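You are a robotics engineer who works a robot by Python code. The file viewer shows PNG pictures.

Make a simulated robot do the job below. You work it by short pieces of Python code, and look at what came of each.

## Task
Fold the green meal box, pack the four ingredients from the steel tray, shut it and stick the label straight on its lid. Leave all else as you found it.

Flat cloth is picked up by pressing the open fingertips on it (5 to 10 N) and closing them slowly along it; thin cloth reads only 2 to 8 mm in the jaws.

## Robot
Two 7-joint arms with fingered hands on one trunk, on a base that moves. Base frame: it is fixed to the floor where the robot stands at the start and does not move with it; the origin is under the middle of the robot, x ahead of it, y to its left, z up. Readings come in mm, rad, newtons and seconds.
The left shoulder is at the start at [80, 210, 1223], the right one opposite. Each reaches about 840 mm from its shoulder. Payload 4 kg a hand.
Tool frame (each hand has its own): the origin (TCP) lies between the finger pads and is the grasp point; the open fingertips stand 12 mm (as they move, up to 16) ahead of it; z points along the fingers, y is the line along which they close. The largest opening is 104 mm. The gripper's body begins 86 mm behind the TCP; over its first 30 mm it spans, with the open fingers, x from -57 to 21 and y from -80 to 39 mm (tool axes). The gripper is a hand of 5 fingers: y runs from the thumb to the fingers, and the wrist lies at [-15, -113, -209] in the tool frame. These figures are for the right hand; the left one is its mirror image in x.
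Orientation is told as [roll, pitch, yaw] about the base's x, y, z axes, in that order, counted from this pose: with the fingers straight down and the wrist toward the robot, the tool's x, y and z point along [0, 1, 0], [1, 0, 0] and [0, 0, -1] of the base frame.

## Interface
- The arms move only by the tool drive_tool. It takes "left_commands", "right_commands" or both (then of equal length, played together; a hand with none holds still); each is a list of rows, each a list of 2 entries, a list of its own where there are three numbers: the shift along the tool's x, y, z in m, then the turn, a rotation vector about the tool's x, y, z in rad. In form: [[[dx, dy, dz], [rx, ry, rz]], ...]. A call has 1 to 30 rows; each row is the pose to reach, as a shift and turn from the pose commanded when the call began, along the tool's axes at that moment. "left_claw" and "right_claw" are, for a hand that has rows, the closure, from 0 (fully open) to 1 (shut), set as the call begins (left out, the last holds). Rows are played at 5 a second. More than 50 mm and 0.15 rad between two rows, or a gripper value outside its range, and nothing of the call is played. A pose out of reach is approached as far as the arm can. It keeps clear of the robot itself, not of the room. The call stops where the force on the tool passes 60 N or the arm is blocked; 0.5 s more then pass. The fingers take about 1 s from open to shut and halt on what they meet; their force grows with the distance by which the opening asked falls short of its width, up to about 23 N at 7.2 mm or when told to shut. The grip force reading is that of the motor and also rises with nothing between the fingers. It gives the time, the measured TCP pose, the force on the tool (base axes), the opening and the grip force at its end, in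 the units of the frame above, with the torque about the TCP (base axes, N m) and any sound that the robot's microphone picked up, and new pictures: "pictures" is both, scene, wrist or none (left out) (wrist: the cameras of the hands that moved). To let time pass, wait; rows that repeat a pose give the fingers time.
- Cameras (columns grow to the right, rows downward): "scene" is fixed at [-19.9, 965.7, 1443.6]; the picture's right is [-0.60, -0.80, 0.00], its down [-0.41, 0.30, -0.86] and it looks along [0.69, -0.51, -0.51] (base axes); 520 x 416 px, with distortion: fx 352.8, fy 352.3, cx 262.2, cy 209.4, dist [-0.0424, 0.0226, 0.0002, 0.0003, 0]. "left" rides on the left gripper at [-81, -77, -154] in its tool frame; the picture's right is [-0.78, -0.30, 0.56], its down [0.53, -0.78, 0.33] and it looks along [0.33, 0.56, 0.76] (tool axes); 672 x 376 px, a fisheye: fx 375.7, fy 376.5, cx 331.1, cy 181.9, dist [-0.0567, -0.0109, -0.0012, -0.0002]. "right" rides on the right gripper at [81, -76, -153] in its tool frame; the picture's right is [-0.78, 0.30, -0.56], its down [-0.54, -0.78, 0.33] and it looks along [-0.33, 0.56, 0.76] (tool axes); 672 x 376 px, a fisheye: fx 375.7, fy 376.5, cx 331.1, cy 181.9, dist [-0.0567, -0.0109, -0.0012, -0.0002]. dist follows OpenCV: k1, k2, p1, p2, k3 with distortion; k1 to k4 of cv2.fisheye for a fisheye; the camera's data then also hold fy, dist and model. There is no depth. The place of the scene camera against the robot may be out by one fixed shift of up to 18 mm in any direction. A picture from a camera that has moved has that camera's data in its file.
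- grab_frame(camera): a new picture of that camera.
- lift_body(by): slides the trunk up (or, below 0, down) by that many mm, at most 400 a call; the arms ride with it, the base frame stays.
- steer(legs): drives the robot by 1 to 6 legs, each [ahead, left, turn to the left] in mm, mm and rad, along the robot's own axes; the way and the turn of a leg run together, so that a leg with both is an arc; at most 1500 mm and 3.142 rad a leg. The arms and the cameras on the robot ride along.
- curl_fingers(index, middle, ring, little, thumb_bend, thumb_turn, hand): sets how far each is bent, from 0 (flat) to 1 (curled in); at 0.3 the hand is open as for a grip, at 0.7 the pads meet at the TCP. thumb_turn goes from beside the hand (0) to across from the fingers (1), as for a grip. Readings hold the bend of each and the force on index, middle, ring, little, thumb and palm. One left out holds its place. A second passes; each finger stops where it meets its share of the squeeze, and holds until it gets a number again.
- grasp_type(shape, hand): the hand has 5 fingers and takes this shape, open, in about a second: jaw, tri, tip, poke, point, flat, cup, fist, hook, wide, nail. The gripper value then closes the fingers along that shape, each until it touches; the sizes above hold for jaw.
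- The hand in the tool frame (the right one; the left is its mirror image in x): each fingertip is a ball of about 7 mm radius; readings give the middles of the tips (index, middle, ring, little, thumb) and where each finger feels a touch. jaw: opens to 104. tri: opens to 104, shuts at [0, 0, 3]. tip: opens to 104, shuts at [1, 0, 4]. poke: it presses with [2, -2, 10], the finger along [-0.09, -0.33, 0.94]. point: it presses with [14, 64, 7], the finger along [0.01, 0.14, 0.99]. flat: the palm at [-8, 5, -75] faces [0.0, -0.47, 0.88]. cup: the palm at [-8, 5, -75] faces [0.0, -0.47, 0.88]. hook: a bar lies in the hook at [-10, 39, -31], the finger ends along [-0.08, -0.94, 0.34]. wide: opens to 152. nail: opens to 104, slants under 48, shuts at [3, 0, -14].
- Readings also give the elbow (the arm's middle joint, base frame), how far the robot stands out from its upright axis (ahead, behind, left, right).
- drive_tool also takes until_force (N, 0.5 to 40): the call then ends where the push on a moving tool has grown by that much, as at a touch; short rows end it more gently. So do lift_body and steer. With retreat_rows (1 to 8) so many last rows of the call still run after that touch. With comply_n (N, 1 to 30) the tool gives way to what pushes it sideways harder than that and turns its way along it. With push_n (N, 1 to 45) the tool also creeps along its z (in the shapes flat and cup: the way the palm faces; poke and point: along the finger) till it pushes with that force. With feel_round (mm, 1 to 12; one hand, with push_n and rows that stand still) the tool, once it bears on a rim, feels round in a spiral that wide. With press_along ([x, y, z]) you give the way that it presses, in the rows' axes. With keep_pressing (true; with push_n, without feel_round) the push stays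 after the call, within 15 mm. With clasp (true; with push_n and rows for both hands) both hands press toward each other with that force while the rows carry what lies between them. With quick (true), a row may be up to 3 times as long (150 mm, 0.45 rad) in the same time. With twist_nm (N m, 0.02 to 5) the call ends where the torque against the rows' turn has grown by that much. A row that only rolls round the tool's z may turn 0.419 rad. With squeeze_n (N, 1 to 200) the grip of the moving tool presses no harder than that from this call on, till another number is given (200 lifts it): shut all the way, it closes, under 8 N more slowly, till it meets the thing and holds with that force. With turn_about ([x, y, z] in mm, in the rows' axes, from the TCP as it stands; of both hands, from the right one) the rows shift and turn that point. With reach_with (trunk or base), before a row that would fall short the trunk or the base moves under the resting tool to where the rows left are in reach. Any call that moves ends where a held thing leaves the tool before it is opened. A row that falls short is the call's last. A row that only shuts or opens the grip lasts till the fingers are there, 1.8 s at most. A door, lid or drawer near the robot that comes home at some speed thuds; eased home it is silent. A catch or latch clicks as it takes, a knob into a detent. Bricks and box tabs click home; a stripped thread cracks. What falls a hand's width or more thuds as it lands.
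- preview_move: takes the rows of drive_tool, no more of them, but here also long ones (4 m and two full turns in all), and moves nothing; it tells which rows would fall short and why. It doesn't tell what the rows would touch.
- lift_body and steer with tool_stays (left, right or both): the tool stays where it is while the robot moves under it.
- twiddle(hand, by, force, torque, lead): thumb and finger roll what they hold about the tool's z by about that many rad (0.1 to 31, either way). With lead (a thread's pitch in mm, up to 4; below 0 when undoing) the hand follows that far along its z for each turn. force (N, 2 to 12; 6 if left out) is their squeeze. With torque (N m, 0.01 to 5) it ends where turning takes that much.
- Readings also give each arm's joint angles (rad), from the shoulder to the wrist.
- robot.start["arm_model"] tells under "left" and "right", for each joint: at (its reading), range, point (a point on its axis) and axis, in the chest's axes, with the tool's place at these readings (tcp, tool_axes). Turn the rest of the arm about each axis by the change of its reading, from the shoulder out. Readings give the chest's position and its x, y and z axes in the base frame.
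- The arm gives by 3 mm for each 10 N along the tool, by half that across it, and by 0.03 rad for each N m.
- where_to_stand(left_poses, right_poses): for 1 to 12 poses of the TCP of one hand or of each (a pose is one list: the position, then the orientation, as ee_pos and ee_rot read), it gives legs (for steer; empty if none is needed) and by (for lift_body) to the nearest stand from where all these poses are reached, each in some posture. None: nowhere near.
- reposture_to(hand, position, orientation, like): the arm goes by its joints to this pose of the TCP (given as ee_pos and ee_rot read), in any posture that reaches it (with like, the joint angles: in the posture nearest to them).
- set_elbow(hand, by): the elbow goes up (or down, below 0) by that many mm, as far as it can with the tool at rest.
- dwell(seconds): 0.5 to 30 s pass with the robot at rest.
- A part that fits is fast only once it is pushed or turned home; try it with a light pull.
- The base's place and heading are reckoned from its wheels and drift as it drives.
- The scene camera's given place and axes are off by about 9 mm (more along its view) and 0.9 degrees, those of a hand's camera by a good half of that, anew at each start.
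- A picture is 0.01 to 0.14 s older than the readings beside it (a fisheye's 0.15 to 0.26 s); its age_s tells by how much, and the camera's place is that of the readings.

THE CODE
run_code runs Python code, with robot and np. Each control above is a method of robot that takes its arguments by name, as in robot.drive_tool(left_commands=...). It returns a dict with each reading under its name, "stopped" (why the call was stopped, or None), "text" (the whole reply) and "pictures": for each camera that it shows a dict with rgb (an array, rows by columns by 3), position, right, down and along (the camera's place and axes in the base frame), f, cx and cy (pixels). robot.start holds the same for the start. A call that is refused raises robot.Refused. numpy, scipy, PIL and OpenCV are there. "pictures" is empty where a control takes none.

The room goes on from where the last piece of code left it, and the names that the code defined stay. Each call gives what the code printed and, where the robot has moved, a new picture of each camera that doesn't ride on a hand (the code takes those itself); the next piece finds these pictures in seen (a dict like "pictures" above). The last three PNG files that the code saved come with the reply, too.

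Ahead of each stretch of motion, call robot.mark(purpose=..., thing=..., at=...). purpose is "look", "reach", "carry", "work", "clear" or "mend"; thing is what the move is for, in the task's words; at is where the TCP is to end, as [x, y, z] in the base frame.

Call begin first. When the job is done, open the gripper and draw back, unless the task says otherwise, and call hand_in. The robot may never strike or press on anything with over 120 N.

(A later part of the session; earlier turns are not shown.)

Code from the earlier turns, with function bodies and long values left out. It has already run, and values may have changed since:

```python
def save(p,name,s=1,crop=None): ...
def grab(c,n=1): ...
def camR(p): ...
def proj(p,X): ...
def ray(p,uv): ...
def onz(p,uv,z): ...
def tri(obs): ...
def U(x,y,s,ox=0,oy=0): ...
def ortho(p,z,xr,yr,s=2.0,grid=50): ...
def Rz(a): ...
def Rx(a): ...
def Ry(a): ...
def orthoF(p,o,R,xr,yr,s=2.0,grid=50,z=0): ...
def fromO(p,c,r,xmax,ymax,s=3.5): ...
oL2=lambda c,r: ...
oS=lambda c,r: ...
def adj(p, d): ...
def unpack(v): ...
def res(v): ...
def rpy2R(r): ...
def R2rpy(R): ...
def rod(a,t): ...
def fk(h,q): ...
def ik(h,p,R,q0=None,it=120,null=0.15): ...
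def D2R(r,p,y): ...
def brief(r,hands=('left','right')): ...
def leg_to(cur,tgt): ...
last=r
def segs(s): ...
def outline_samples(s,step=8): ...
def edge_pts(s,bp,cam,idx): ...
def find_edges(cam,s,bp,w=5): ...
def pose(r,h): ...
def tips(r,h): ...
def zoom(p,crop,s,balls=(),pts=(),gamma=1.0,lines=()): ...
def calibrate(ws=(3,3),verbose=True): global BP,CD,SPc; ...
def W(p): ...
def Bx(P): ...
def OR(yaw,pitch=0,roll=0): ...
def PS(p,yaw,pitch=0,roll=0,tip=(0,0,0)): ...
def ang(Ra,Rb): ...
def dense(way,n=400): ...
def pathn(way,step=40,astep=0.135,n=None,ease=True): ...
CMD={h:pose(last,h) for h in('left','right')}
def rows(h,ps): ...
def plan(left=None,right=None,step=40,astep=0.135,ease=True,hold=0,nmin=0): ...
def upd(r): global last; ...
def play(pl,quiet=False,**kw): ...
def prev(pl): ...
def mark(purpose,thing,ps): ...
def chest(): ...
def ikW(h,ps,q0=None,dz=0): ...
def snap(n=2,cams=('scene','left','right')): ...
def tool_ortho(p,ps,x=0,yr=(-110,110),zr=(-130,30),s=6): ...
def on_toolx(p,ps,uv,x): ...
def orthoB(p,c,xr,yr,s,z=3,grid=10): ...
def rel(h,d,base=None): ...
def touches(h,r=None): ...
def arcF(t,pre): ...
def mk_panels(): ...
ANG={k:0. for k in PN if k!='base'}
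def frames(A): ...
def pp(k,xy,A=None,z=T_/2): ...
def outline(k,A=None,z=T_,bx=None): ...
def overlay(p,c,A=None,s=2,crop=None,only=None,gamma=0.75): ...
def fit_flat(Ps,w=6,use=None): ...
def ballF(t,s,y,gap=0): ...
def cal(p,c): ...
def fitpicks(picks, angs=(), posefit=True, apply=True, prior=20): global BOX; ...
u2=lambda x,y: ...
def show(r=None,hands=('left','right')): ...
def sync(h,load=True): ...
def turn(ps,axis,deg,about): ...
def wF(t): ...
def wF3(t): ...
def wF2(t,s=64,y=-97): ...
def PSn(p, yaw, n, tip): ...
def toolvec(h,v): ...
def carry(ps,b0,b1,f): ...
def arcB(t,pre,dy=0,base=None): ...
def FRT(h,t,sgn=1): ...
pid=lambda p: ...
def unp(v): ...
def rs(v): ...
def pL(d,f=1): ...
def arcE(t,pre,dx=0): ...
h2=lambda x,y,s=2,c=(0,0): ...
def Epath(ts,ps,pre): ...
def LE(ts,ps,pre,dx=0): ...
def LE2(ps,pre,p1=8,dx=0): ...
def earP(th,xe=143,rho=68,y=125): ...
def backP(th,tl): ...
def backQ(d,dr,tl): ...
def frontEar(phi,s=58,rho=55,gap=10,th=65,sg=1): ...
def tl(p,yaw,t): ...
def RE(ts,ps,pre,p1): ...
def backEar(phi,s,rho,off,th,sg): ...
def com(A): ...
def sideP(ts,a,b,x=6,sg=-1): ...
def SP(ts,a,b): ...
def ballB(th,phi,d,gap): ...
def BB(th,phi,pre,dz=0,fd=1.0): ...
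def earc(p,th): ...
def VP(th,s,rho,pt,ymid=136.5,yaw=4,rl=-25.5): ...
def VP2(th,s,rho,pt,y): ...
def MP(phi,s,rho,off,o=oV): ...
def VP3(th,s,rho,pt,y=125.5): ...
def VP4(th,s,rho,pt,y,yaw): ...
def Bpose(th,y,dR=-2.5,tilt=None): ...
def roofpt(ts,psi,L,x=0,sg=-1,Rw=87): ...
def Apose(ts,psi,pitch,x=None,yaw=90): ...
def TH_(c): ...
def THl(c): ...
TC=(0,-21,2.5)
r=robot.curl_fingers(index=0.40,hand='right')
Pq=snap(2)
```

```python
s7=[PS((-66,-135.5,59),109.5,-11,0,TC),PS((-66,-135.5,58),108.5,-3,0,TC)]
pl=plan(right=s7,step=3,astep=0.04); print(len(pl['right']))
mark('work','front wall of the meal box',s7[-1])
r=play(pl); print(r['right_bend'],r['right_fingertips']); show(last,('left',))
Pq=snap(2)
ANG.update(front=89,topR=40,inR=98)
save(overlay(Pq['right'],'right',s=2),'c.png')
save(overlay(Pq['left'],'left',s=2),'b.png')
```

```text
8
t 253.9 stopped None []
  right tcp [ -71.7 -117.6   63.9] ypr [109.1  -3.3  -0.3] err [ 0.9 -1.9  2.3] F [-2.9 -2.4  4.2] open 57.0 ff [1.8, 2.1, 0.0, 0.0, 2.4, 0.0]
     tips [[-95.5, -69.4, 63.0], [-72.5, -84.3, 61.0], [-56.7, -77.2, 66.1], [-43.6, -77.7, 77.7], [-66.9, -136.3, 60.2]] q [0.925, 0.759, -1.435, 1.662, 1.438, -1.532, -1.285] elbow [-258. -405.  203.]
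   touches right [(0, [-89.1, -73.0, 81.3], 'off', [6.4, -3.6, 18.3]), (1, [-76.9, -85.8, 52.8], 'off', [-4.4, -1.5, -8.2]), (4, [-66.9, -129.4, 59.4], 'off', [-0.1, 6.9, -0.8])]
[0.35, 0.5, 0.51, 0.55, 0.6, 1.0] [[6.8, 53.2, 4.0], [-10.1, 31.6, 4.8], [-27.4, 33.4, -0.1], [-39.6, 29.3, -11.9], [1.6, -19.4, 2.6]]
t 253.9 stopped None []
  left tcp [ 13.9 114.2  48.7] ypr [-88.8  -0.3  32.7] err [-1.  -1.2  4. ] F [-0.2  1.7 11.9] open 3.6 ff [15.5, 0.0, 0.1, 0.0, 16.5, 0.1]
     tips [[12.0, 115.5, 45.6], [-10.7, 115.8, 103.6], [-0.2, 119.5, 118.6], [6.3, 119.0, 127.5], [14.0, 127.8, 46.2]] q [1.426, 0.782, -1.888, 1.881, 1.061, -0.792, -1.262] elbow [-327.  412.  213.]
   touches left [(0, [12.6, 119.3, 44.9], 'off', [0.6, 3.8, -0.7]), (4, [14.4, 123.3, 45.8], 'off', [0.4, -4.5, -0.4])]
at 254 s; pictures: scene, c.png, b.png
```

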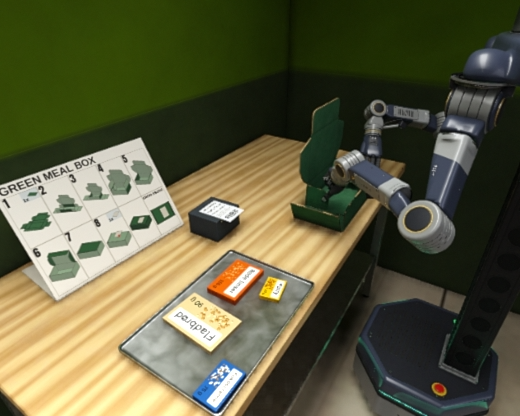

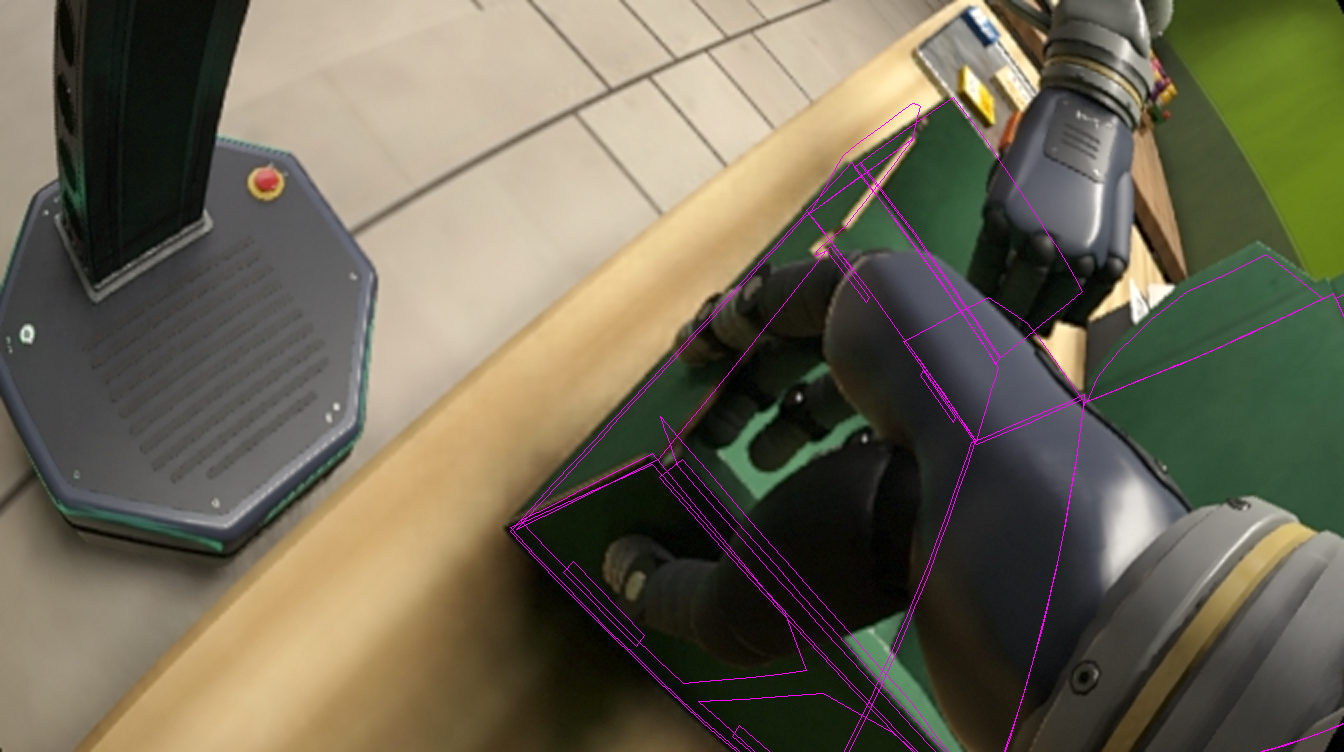

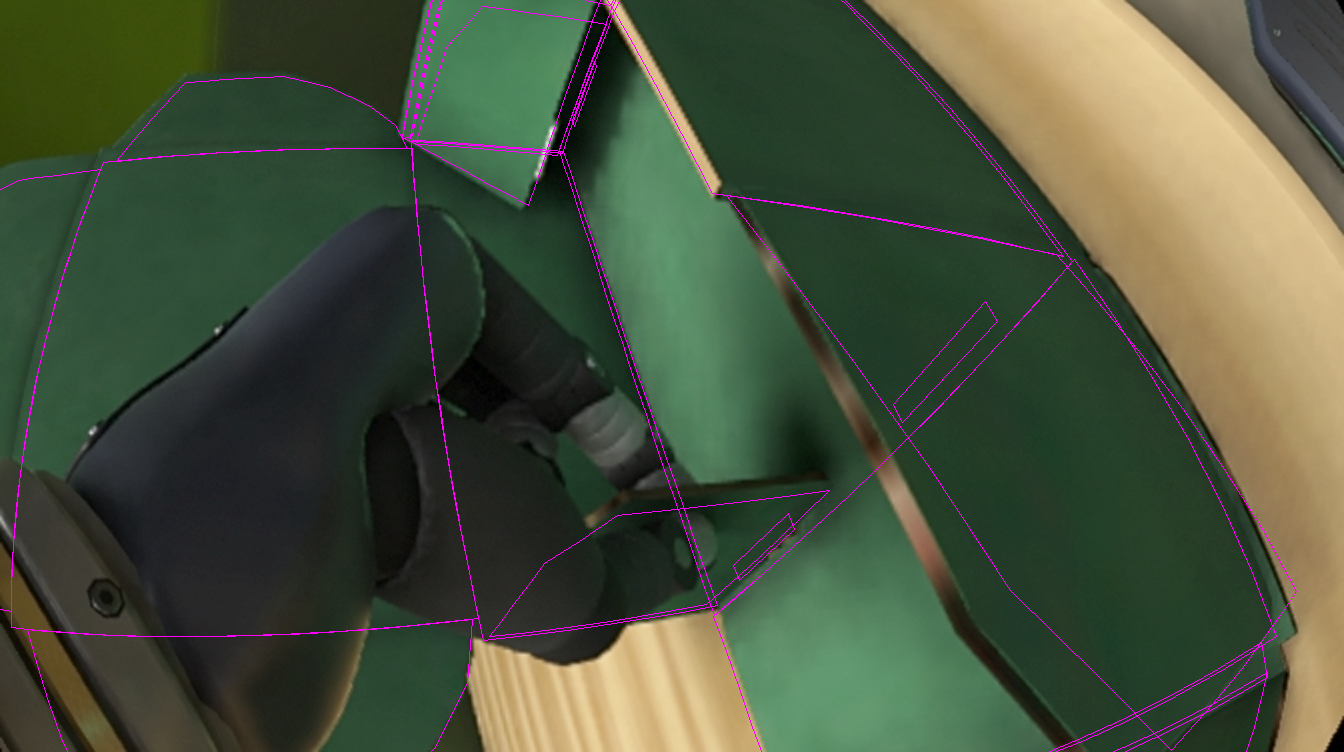

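```python
mark('work','right inner wall of the meal box',CMD['right'])
r=robot.curl_fingers(middle=0.75,ring=0.75,little=0.6,hand='right'); upd(r); show(last,('right',)); print(r['right_bend'],r['right_fingertips'],r['right_grasp_force'])
print([l for l in r['text'].split('\n') if 'sound' in l or 'click' in l])
Pq=snap(2)
ANG.update(front=89,topR=65,inR=95)
save(overlay(Pq['right'],'right',s=2),'c.png')
save(overlay(Pq['left'],'left',s=2),'b.png')
```

```text
t 255.2 stopped None []
  right tcp [ -72.  -116.1   62.5] ypr [108.9  -3.2  -0.1] err [ 0.6 -0.4  0.9] F [-2.  -0.6  3.8] open 56.5 ff [2.2, 0.1, 2.7, 0.0, 3.0, 0.0]
     tips [[-95.7, -69.3, 61.3], [-71.0, -85.7, 58.2], [-49.5, -92.3, 66.9], [-38.8, -81.1, 75.7], [-66.9, -135.7, 58.6]] q [0.92, 0.759, -1.435, 1.66, 1.438, -1.532, -1.276] elbow [-256. -402.  204.]
     mean F [-2.74 -0.8   3.91]
   touches right [(0, [-90.3, -71.1, 80.5], 'off', [5.5, -1.8, 19.2]), (2, [-53.7, -94.3, 58.0], 'off', [-4.2, -2.0, -8.8]), (4, [-67.3, -128.9, 58.9], 'off', [-0.4, 6.7, 0.4])]
[0.36, 0.53, 0.66, 0.6, 0.6, 1.0] [[7.3, 51.9, 4.1], [-10.8, 28.2, 5.9], [-29.0, 15.5, -3.5], [-42.7, 23.1, -11.9], [1.5, -20.3, 2.8]] 3.9
[]
at 255 s; pictures: scene, c.png, b.png
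```

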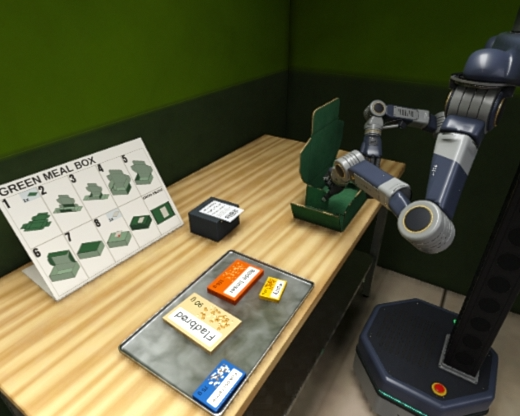

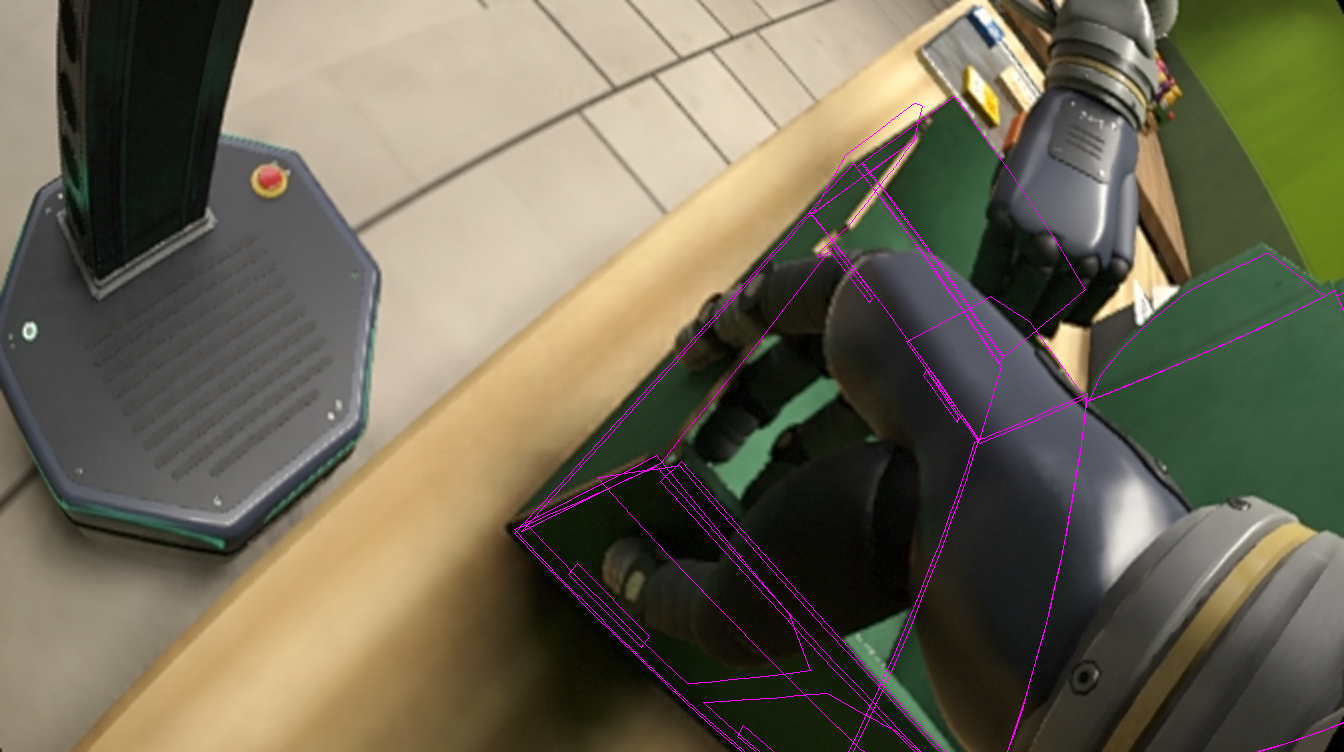

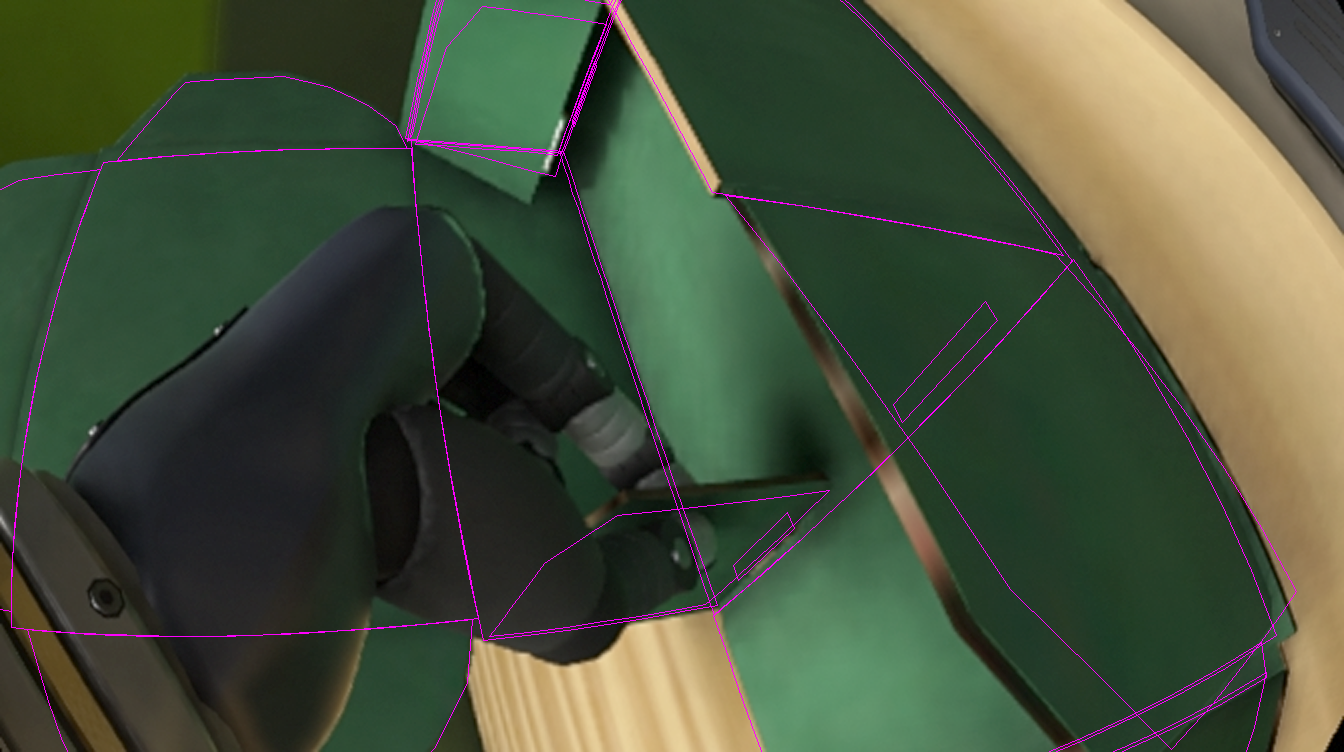

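```python
s8=PS((-66,-135.5,34),110,-1,0,TC)
pl=plan(right=[s8],step=3.5,astep=0.04,ease=False); print(len(pl['right']))
mark('work','right inner wall of the meal box',s8)
r=play(pl,until_force=14); print(r['right_bend'],r['right_fingertips']); show(last,('left',))
Pq=snap(2)
ANG.update(front=89,topR=65,inR=95)
save(overlay(Pq['right'],'right',s=2),'c.png')
save(overlay(Pq['left'],'left',s=2),'b.png')
```

```text
8
t 257.3 stopped None []
  right tcp [ -70.9 -114.7   40.2] ypr [110.3  -1.3  -0.4] err [2.2 1.1 3.3] F [-3.2 -1.4  6.4] open 57.5 ff [3.7, 0.2, 1.8, 0.1, 2.9, 0.0]
     tips [[-96.3, -68.5, 38.4], [-69.3, -85.4, 35.0], [-48.7, -91.3, 43.8], [-38.8, -78.6, 52.9], [-65.3, -134.2, 36.9]] q [0.915, 0.752, -1.485, 1.623, 1.398, -1.492, -1.323] elbow [-258. -400.  203.]
   touches right [(0, [-87.8, -76.0, 83.6], 'off', [8.5, -7.5, 45.1]), (2, [-50.8, -95.9, 38.8], 'off', [-2.1, -4.7, -5.0]), (4, [-65.5, -128.3, 36.8], 'off', [-0.2, 5.9, -0.2])]
[0.36, 0.55, 0.67, 0.6, 0.6, 1.0] [[7.8, 52.1, 2.9], [-11.6, 26.8, 5.9], [-29.0, 14.4, -3.1], [-42.7, 23.1, -11.9], [1.5, -20.3, 2.8]]
t 257.3 stopped None []
  left tcp [ 14.  114.2  48.7] ypr [-88.8  -0.3  32.7] err [-1.  -1.1  4. ] F [ 0.5  1.6 11.5] open 3.6 ff [15.4, 0.0, 0.2, 0.1, 16.4, 0.0]
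     tips [[12.0, 115.6, 45.6], [-10.7, 115.9, 103.6], [-0.2, 119.6, 118.6], [6.4, 119.1, 127.5], [14.0, 127.9, 46.2]] q [1.426, 0.782, -1.888, 1.881, 1.061, -0.791, -1.262] elbow [-327.  412.  213.]
   touches left [(0, [12.2, 119.5, 45.5], 'off', [0.2, 3.9, -0.1]), (4, [13.3, 122.8, 46.9], 'off', [-0.8, -5.1, 0.7])]
at 257 s; pictures: scene, c.png, b.png
```

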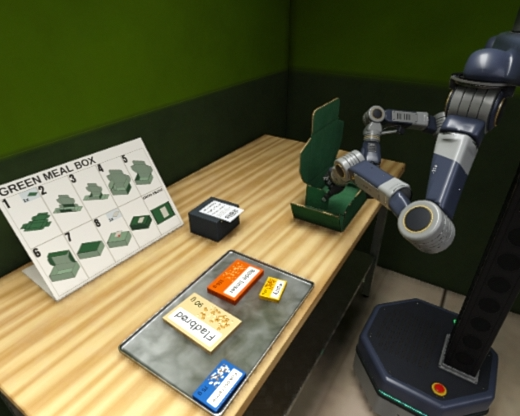

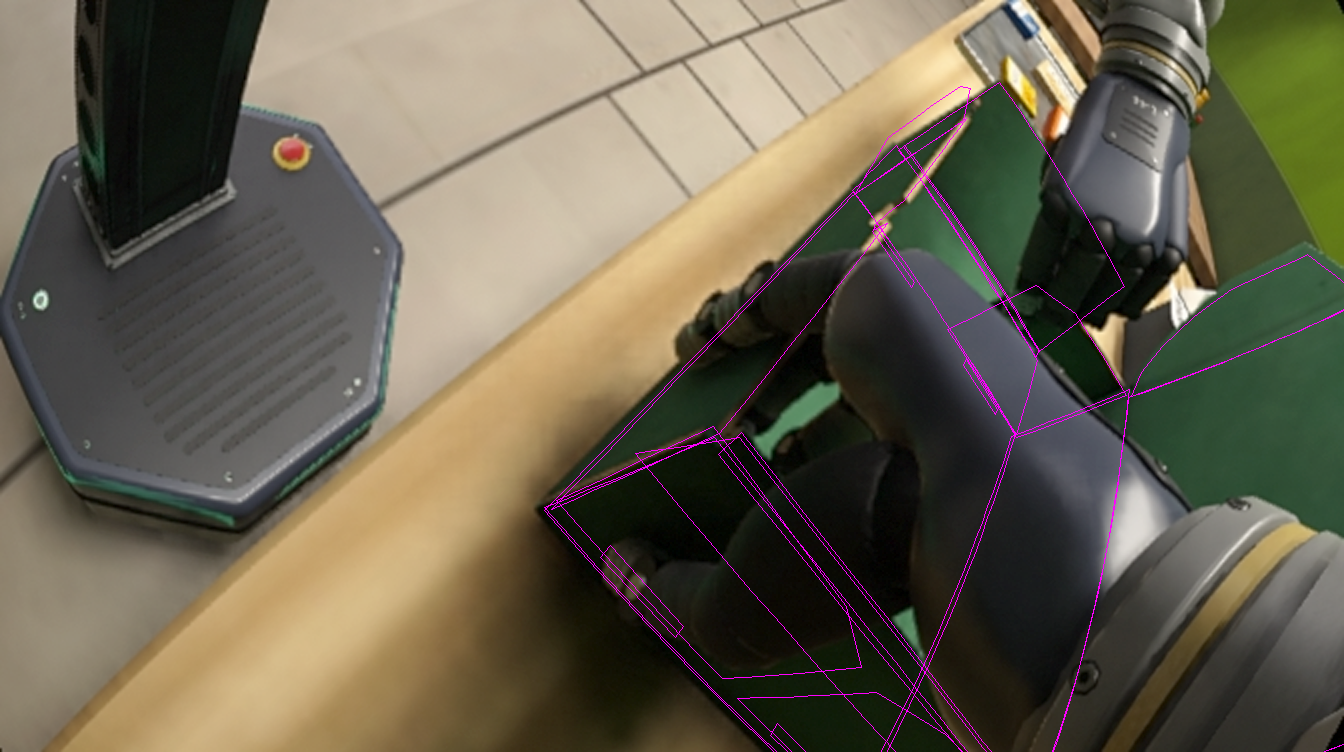

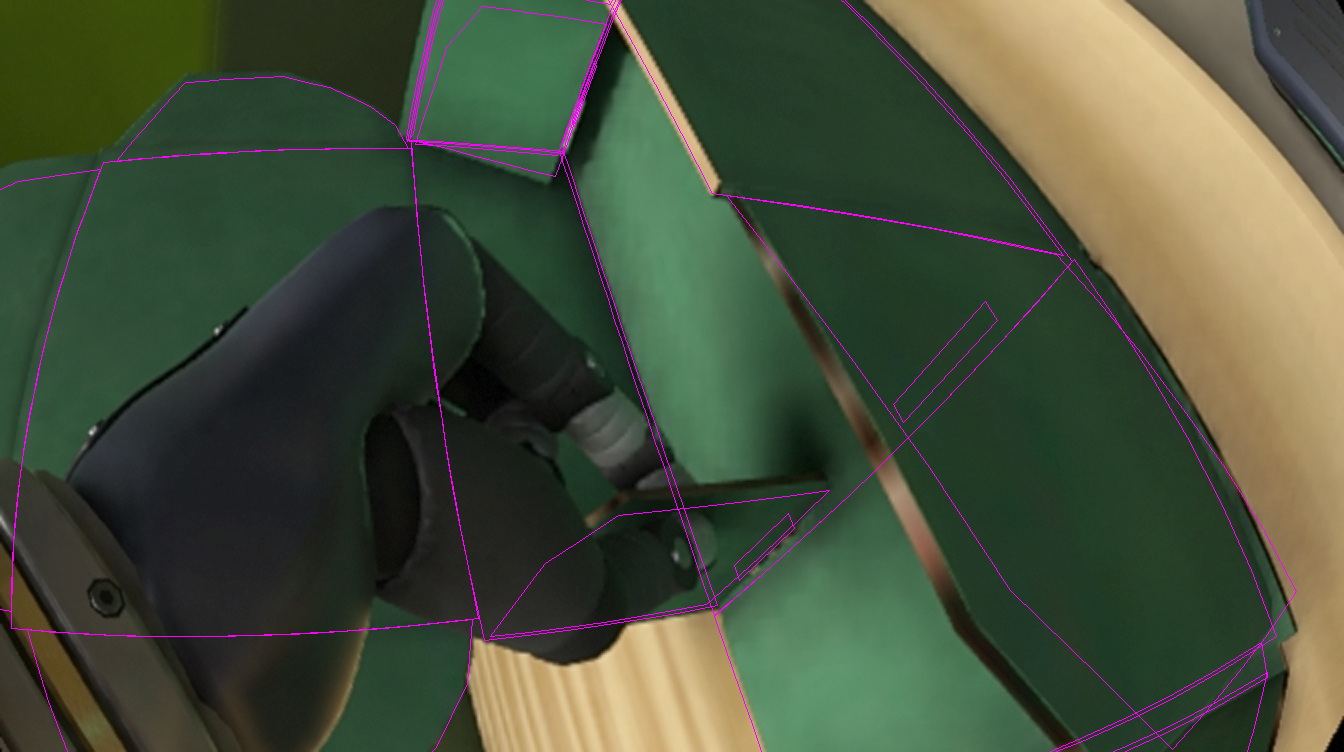

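```python
def snd(r): print([l for l in r['text'].split('\n') if 'sound' in l.lower() or 'click' in l or 'thud' in l or 'crack' in l])
r=robot.curl_fingers(middle=0.85,ring=0.88,hand='right'); upd(r); show(last,('right',)); print(r['right_bend'],r['right_fingertips'],r['right_grasp_force']); snd(r)
Pq=snap(2)
ANG.update(front=89,topR=75,inR=95)
save(overlay(Pq['right'],'right',s=2),'c.png')
save(overlay(Pq['left'],'left',s=5,crop=(170,0,350,130)),'b.png')
```

```text
t 258.2 stopped None []
  right tcp [ -71.9 -115.2   39.4] ypr [110.4  -1.3  -0.3] err [1.2 0.6 2.5] F [-3.5 -1.5  4. ] open 56.5 ff [2.9, 1.0, 2.2, 0.0, 3.3, 0.0]
     tips [[-96.8, -69.0, 37.9], [-68.6, -91.4, 33.6], [-49.4, -95.9, 43.9], [-39.9, -79.0, 52.0], [-66.7, -134.8, 37.4]] q [0.913, 0.75, -1.487, 1.623, 1.396, -1.492, -1.323] elbow [-259. -403.  205.]
     mean F [-3.11 -0.94  5.01]
   touches right [(0, [-89.4, -77.2, 84.8], 'off', [7.4, -8.2, 46.9]), (1, [-67.8, -96.6, 31.7], 'off', [0.8, -5.2, -1.9]), (2, [-51.2, -98.5, 38.3], 'off', [-1.8, -2.6, -5.6]), (4, [-67.2, -128.3, 35.5], 'off', [-0.5, 6.5, -1.9])]
[0.36, 0.58, 0.7, 0.6, 0.59, 1.0] [[7.2, 51.9, 2.7], [-11.4, 21.0, 6.3], [-27.9, 10.3, -4.1], [-42.7, 23.1, -11.9], [1.9, -20.2, 1.5]] 4.0
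[]
at 258 s; pictures: scene, c.png, b.png
```

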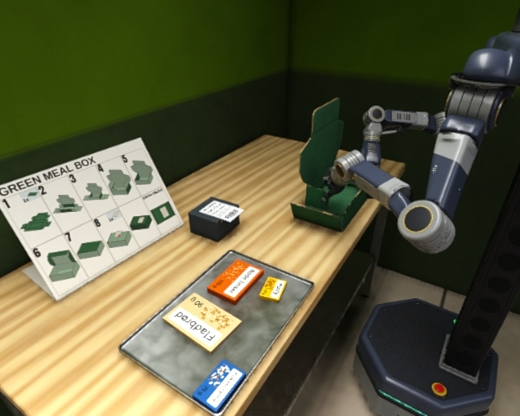

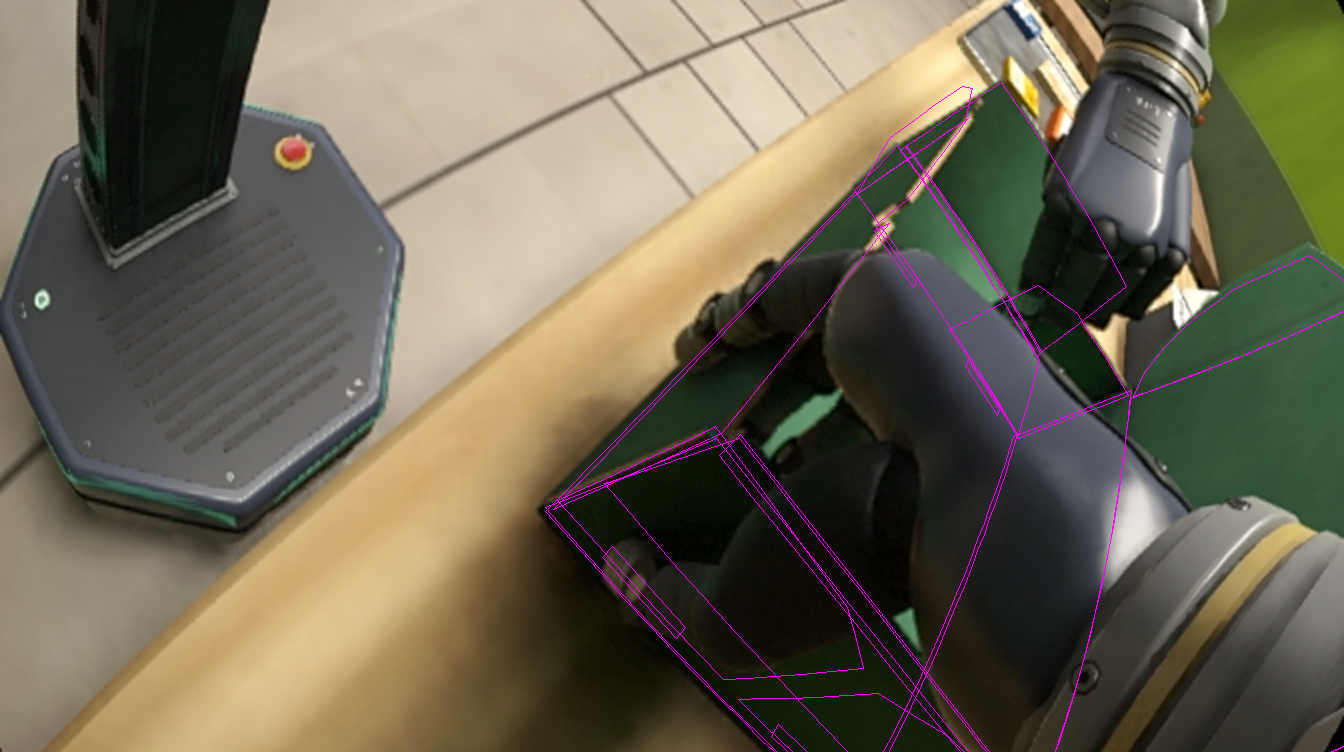

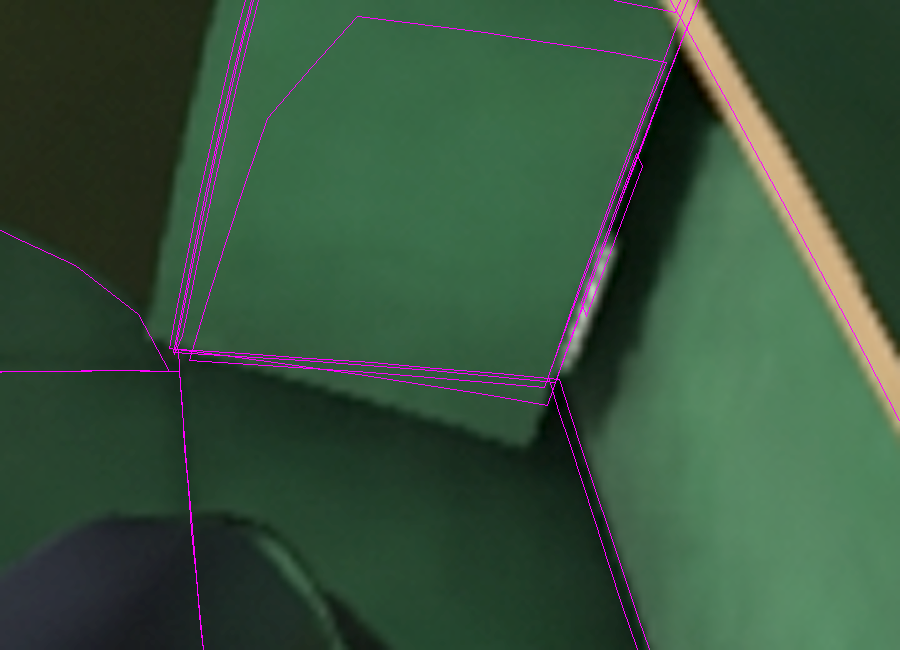

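```python
r=robot.curl_fingers(middle=0.85,ring=0.88,thumb_bend=0.72,hand='right'); upd(r); show(); print(r['right_bend'],r['right_fingertips'],r['right_grasp_force']); snd(r)
Pq=snap(2)
ANG.update(front=89,topR=45,inR=120)
save(overlay(Pq['right'],'right',s=2),'c.png')
save(overlay(Pq['left'],'left',s=5,crop=(170,0,350,130)),'b.png')
```

```text
t 259.1 stopped None []
  left tcp [ 14.  114.2  48.7] ypr [-88.8  -0.3  32.7] err [-1.  -1.1  4. ] F [ 0.5  1.3 11.5] open 3.6 ff [15.4, 0.0, 0.0, 0.1, 16.5, 0.1]
     tips [[12.0, 115.6, 45.6], [-10.7, 115.9, 103.6], [-0.2, 119.6, 118.6], [6.4, 119.1, 127.5], [14.0, 127.9, 46.2]] q [1.426, 0.782, -1.888, 1.881, 1.061, -0.791, -1.262] elbow [-327.  412.  213.]
     mean F [ 0.96  1.23 10.97]
   touches left [(0, [12.8, 120.6, 45.4], 'off', [0.8, 5.0, -0.2]), (4, [14.4, 123.4, 46.9], 'off', [0.4, -4.6, 0.7])]
  right tcp [ -71.8 -115.3   39.7] ypr [110.4  -1.2  -0.3] err [1.4 0.5 2.8] F [-3.4 -1.6  6.8] open 55.7 ff [3.1, 1.5, 3.8, 0.0, 6.3, 0.0]
     tips [[-96.6, -69.1, 38.1], [-67.2, -92.1, 33.7], [-49.5, -97.1, 45.7], [-39.1, -79.0, 52.8], [-66.7, -134.0, 34.9]] q [0.911, 0.752, -1.487, 1.623, 1.396, -1.494, -1.321] elbow [-259. -403.  205.]
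     mean F [-3.13 -0.94  5.13]
   touches right [(0, [-89.9, -77.1, 82.9], 'off', [6.7, -8.0, 44.8]), (1, [-67.2, -98.5, 31.4], 'off', [0.1, -6.4, -2.2]), (2, [-51.6, -101.9, 38.7], 'off', [-2.1, -4.8, -7.0]), (4, [-67.1, -128.8, 34.7], 'off', [-0.4, 5.2, -0.2])]
[0.36, 0.59, 0.71, 0.6, 0.64, 1.0] [[7.2, 51.9, 2.7], [-12.3, 20.0, 6.5], [-27.2, 9.4, -5.7], [-43.3, 22.9, -12.4], [1.8, -19.4, 4.4]] 8.0
[]
at 259 s; pictures: scene, c.png, b.png
```

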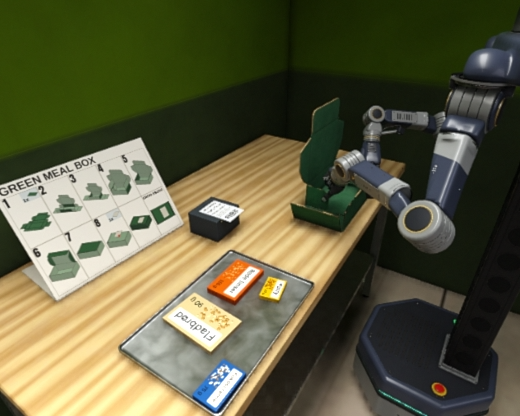

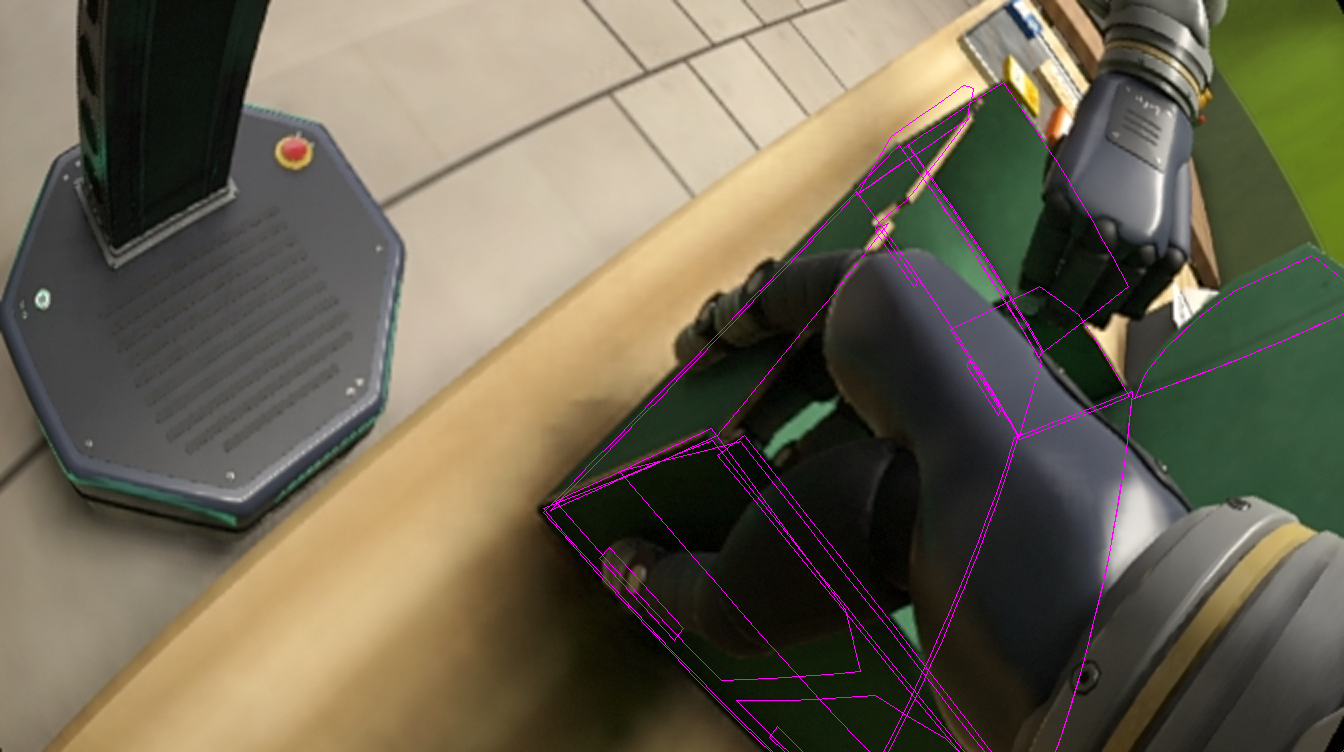

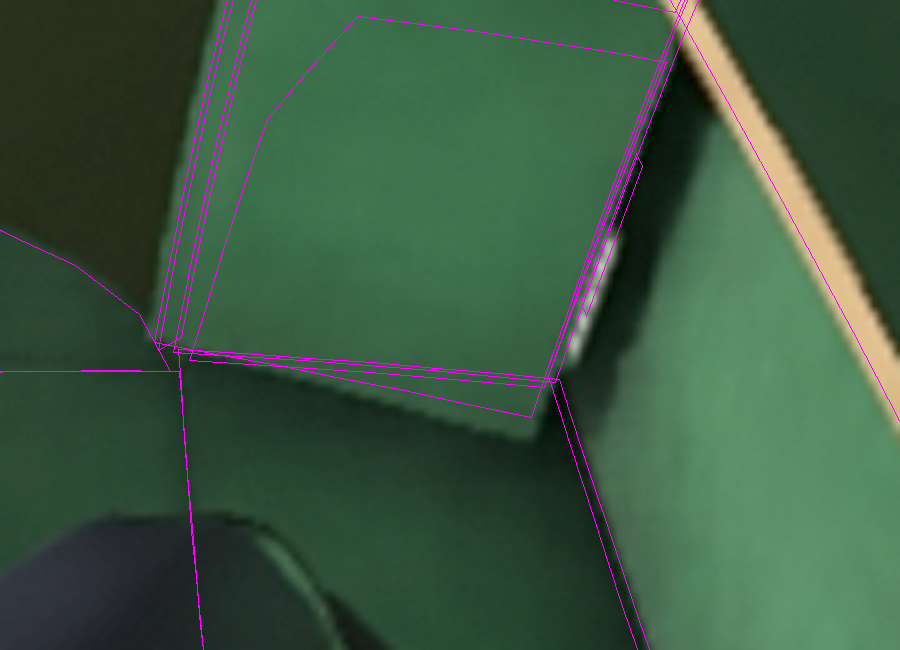

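```python
s9=rel('right',[0,0,-5])
r=play(plan(right=[s9],step=2.5,ease=False),squeeze_n=200); snd(r)
r=robot.curl_fingers(middle=0.85,ring=0.88,little=0.85,thumb_bend=0.72,hand='right'); upd(r); show(); print(r['right_bend'],r['right_fingertips'],r['right_grasp_force']); snd(r)
Pq=snap(2)
save(overlay(Pq['right'],'right',s=2),'c.png')
save(overlay(Pq['left'],'left',s=5,crop=(170,0,350,130)),'b.png')
```

```text
t 260.0 stopped None []
  right tcp [ -72.3 -116.5   37.3] ypr [110.4  -1.2  -0.6] err [ 0.8 -0.7  5.4] F [-1.2  0.  10.8] open 55.9 ff [2.4, 1.2, 6.2, 0.1, 6.4, 0.0]
     tips [[-97.2, -70.4, 35.6], [-67.7, -94.9, 30.9], [-49.7, -99.1, 44.8], [-41.3, -79.9, 49.4], [-67.1, -134.5, 33.5]] q [0.922, 0.745, -1.492, 1.621, 1.389, -1.489, -1.332] elbow [-257. -400.  201.]
   touches right [(0, [-90.2, -79.1, 84.4], 'off', [7.0, -8.8, 48.8]), (1, [-67.2, -100.9, 30.2], 'off', [0.5, -6.0, -0.7]), (2, [-52.3, -103.3, 38.4], 'off', [-2.6, -4.2, -6.4]), (4, [-66.4, -128.5, 32.6], 'off', [0.7, 5.9, -0.9])]
[]
t 261.1 stopped None []
  left tcp [ 13.9 114.6  48.7] ypr [-88.8  -0.3  32.7] err [-1.  -0.8  4. ] F [ 0.6  1.2 11.8] open 3.6 ff [15.5, 0.0, 0.0, 0.1, 16.4, 0.0]
     tips [[11.9, 115.9, 45.6], [-10.7, 116.2, 103.6], [-0.2, 119.9, 118.6], [6.3, 119.4, 127.5], [13.9, 128.3, 46.2]] q [1.426, 0.782, -1.888, 1.881, 1.061, -0.791, -1.262] elbow [-327.  412.  213.]
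     mean F [ 1.    1.02 11.34]
   touches left [(0, [12.2, 120.2, 45.3], 'off', [0.3, 4.3, -0.3]), (4, [13.9, 123.3, 46.3], 'off', [-0.0, -5.0, 0.1])]
  right tcp [ -71.9 -115.2   35.9] ypr [110.7  -0.7  -0.3] err [1.3 0.6 4. ] F [-0.2  0.8  9.8] open 54.5 ff [3.2, 3.3, 6.0, 5.7, 15.8, 0.0]
     tips [[-95.9, -69.6, 32.2], [-66.3, -97.3, 32.6], [-49.6, -100.3, 44.6], [-36.4, -106.1, 56.8], [-66.2, -132.8, 30.4]] q [0.915, 0.747, -1.494, 1.618, 1.388, -1.491, -1.333] elbow [-257. -398.  203.]
     mean F [-1.64 -0.76 10.67]
   touches right [(0, [-89.1, -78.9, 83.7], 'off', [6.8, -9.4, 51.5]), (1, [-66.4, -102.3, 29.0], 'off', [-0.1, -5.0, -3.6]), (2, [-52.0, -104.4, 37.5], 'off', [-2.4, -4.1, -7.2]), (3, [-34.5, -110.3, 54.0], 'off', [1.9, -4.3, -2.8]), (4, [-66.8, -128.4, 30.4], 'off', [-0.6, 4.4, 0.1])]
[0.37, 0.63, 0.72, 0.76, 0.68, 1.0] [[6.4, 51.2, 4.3], [-11.5, 14.8, 3.6], [-26.1, 6.2, -8.5], [-36.5, -3.7, -20.7], [1.0, -18.5, 5.3]] 17.5
[]
at 261 s; pictures: scene, c.png, b.png
```

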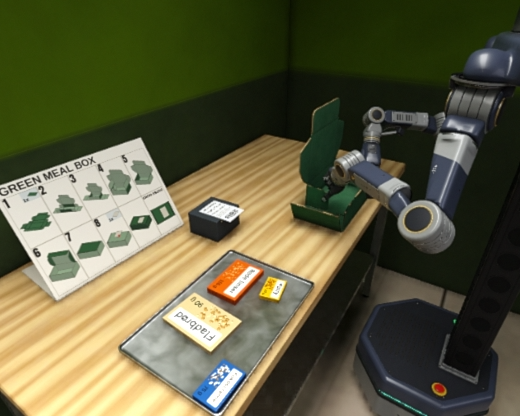

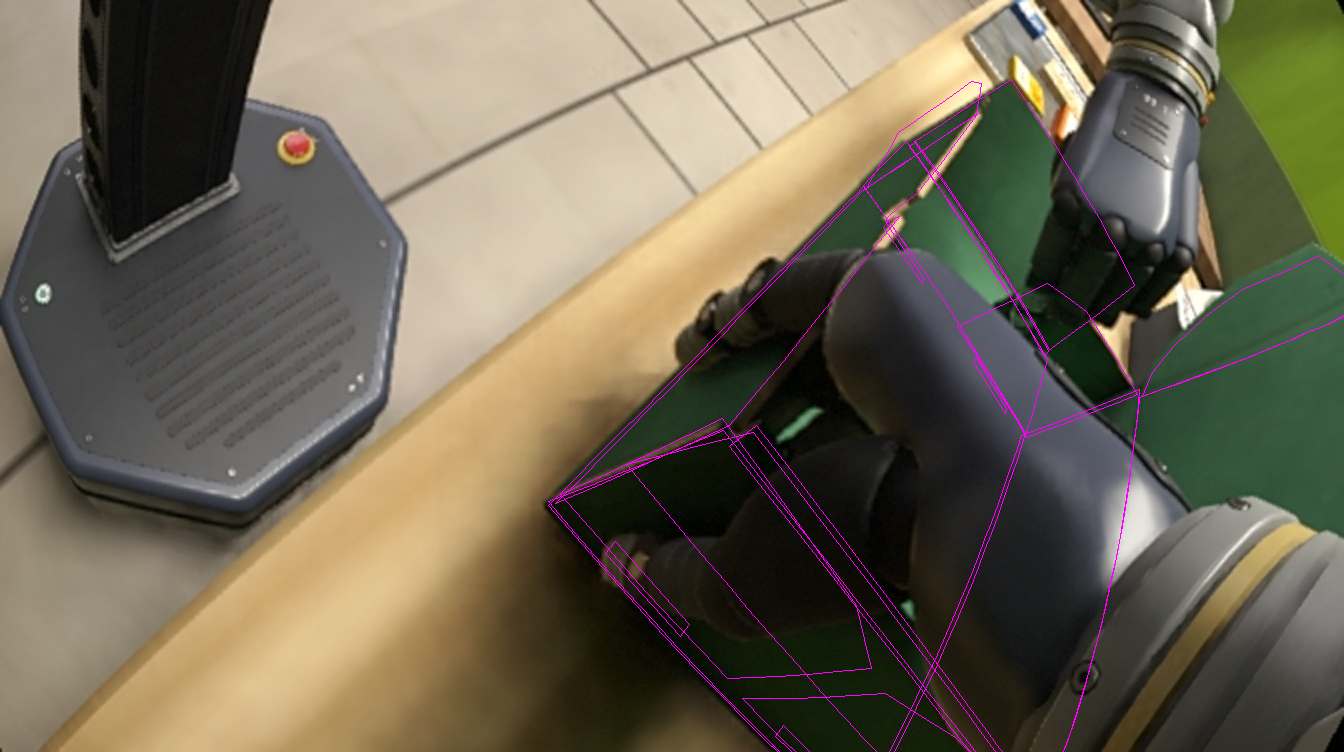

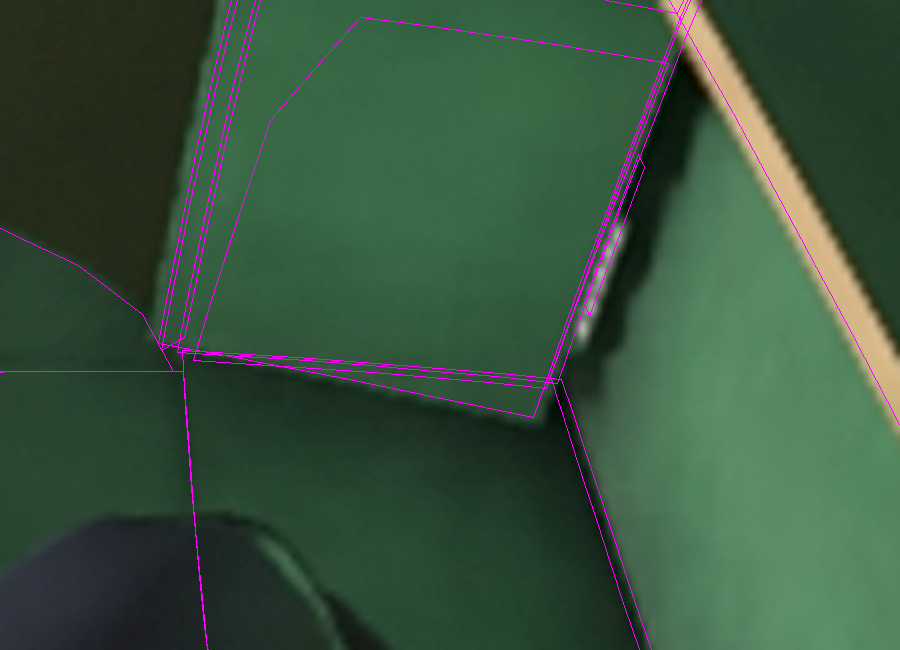

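```python
s10=rel('right',[0,0,-18])
mark('work','right inner wall of the meal box',s10)
r=play(plan(right=[s10],step=2,ease=False),until_force=30); snd(r); print(r['right_bend'],r['right_fingertips'],r['right_grasp_force']); show(last,('left',))
Pq=snap(2)
save(overlay(Pq['right'],'right',s=2),'c.png')
save(overlay(Pq['left'],'left',s=5,crop=(170,0,350,130)),'b.png')
```

```text
t 263.4 stopped None []
  right tcp [ -73.2 -116.    23.9] ypr [111.1  -0.3  -1. ] err [-0.  -0.2 10. ] F [-4.2 -1.2 22.5] open 54.4 ff [3.3, 3.6, 4.6, 9.0, 17.3, 0.1]
     tips [[-96.4, -70.7, 19.1], [-66.4, -105.6, 22.7], [-49.3, -106.1, 37.9], [-37.3, -111.1, 48.4], [-69.1, -135.5, 18.2]] q [0.92, 0.726, -1.513, 1.6, 1.361, -1.47, -1.363] elbow [-260. -397.  200.]
   touches right [(0, [-89.5, -85.3, 82.0], 'off', [7.0, -14.5, 62.9]), (1, [-65.4, -110.8, 21.2], 'off', [1.0, -5.2, -1.5]), (2, [-51.5, -112.9, 32.0], 'off', [-2.2, -6.7, -5.9]), (3, [-34.1, -114.7, 44.3], 'off', [3.2, -3.6, -4.1]), (4, [-69.9, -129.6, 18.2], 'off', [-0.8, 5.9, -0.0])]
[]
[0.37, 0.71, 0.75, 0.79, 0.68, 1.0] [[5.5, 50.6, 5.0], [-10.1, 7.3, 1.4], [-26.1, 0.7, -13.5], [-35.7, -8.2, -23.9], [3.3, -19.7, 5.5]] 18.5
t 263.4 stopped None []
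  left tcp [ 13.7 114.8  48.7] ypr [-88.8  -0.3  32.8] err [-1.2 -0.6  4. ] F [ 2.4  1.5 10.6] open 3.6 ff [15.2, 0.1, 0.0, 0.0, 16.1, 0.0]
     tips [[11.8, 116.1, 45.6], [-11.0, 116.4, 103.6], [-0.5, 120.1, 118.6], [6.0, 119.6, 127.5], [13.8, 128.5, 46.2]] q [1.424, 0.782, -1.887, 1.878, 1.063, -0.789, -1.265] elbow [-327.  412.  213.]
   touches left [(0, [12.0, 120.7, 45.2], 'off', [0.2, 4.6, -0.3]), (4, [14.1, 123.4, 47.1], 'off', [0.3, -5.1, 0.9])]
at 263 s; pictures: scene, c.png, b.png
```

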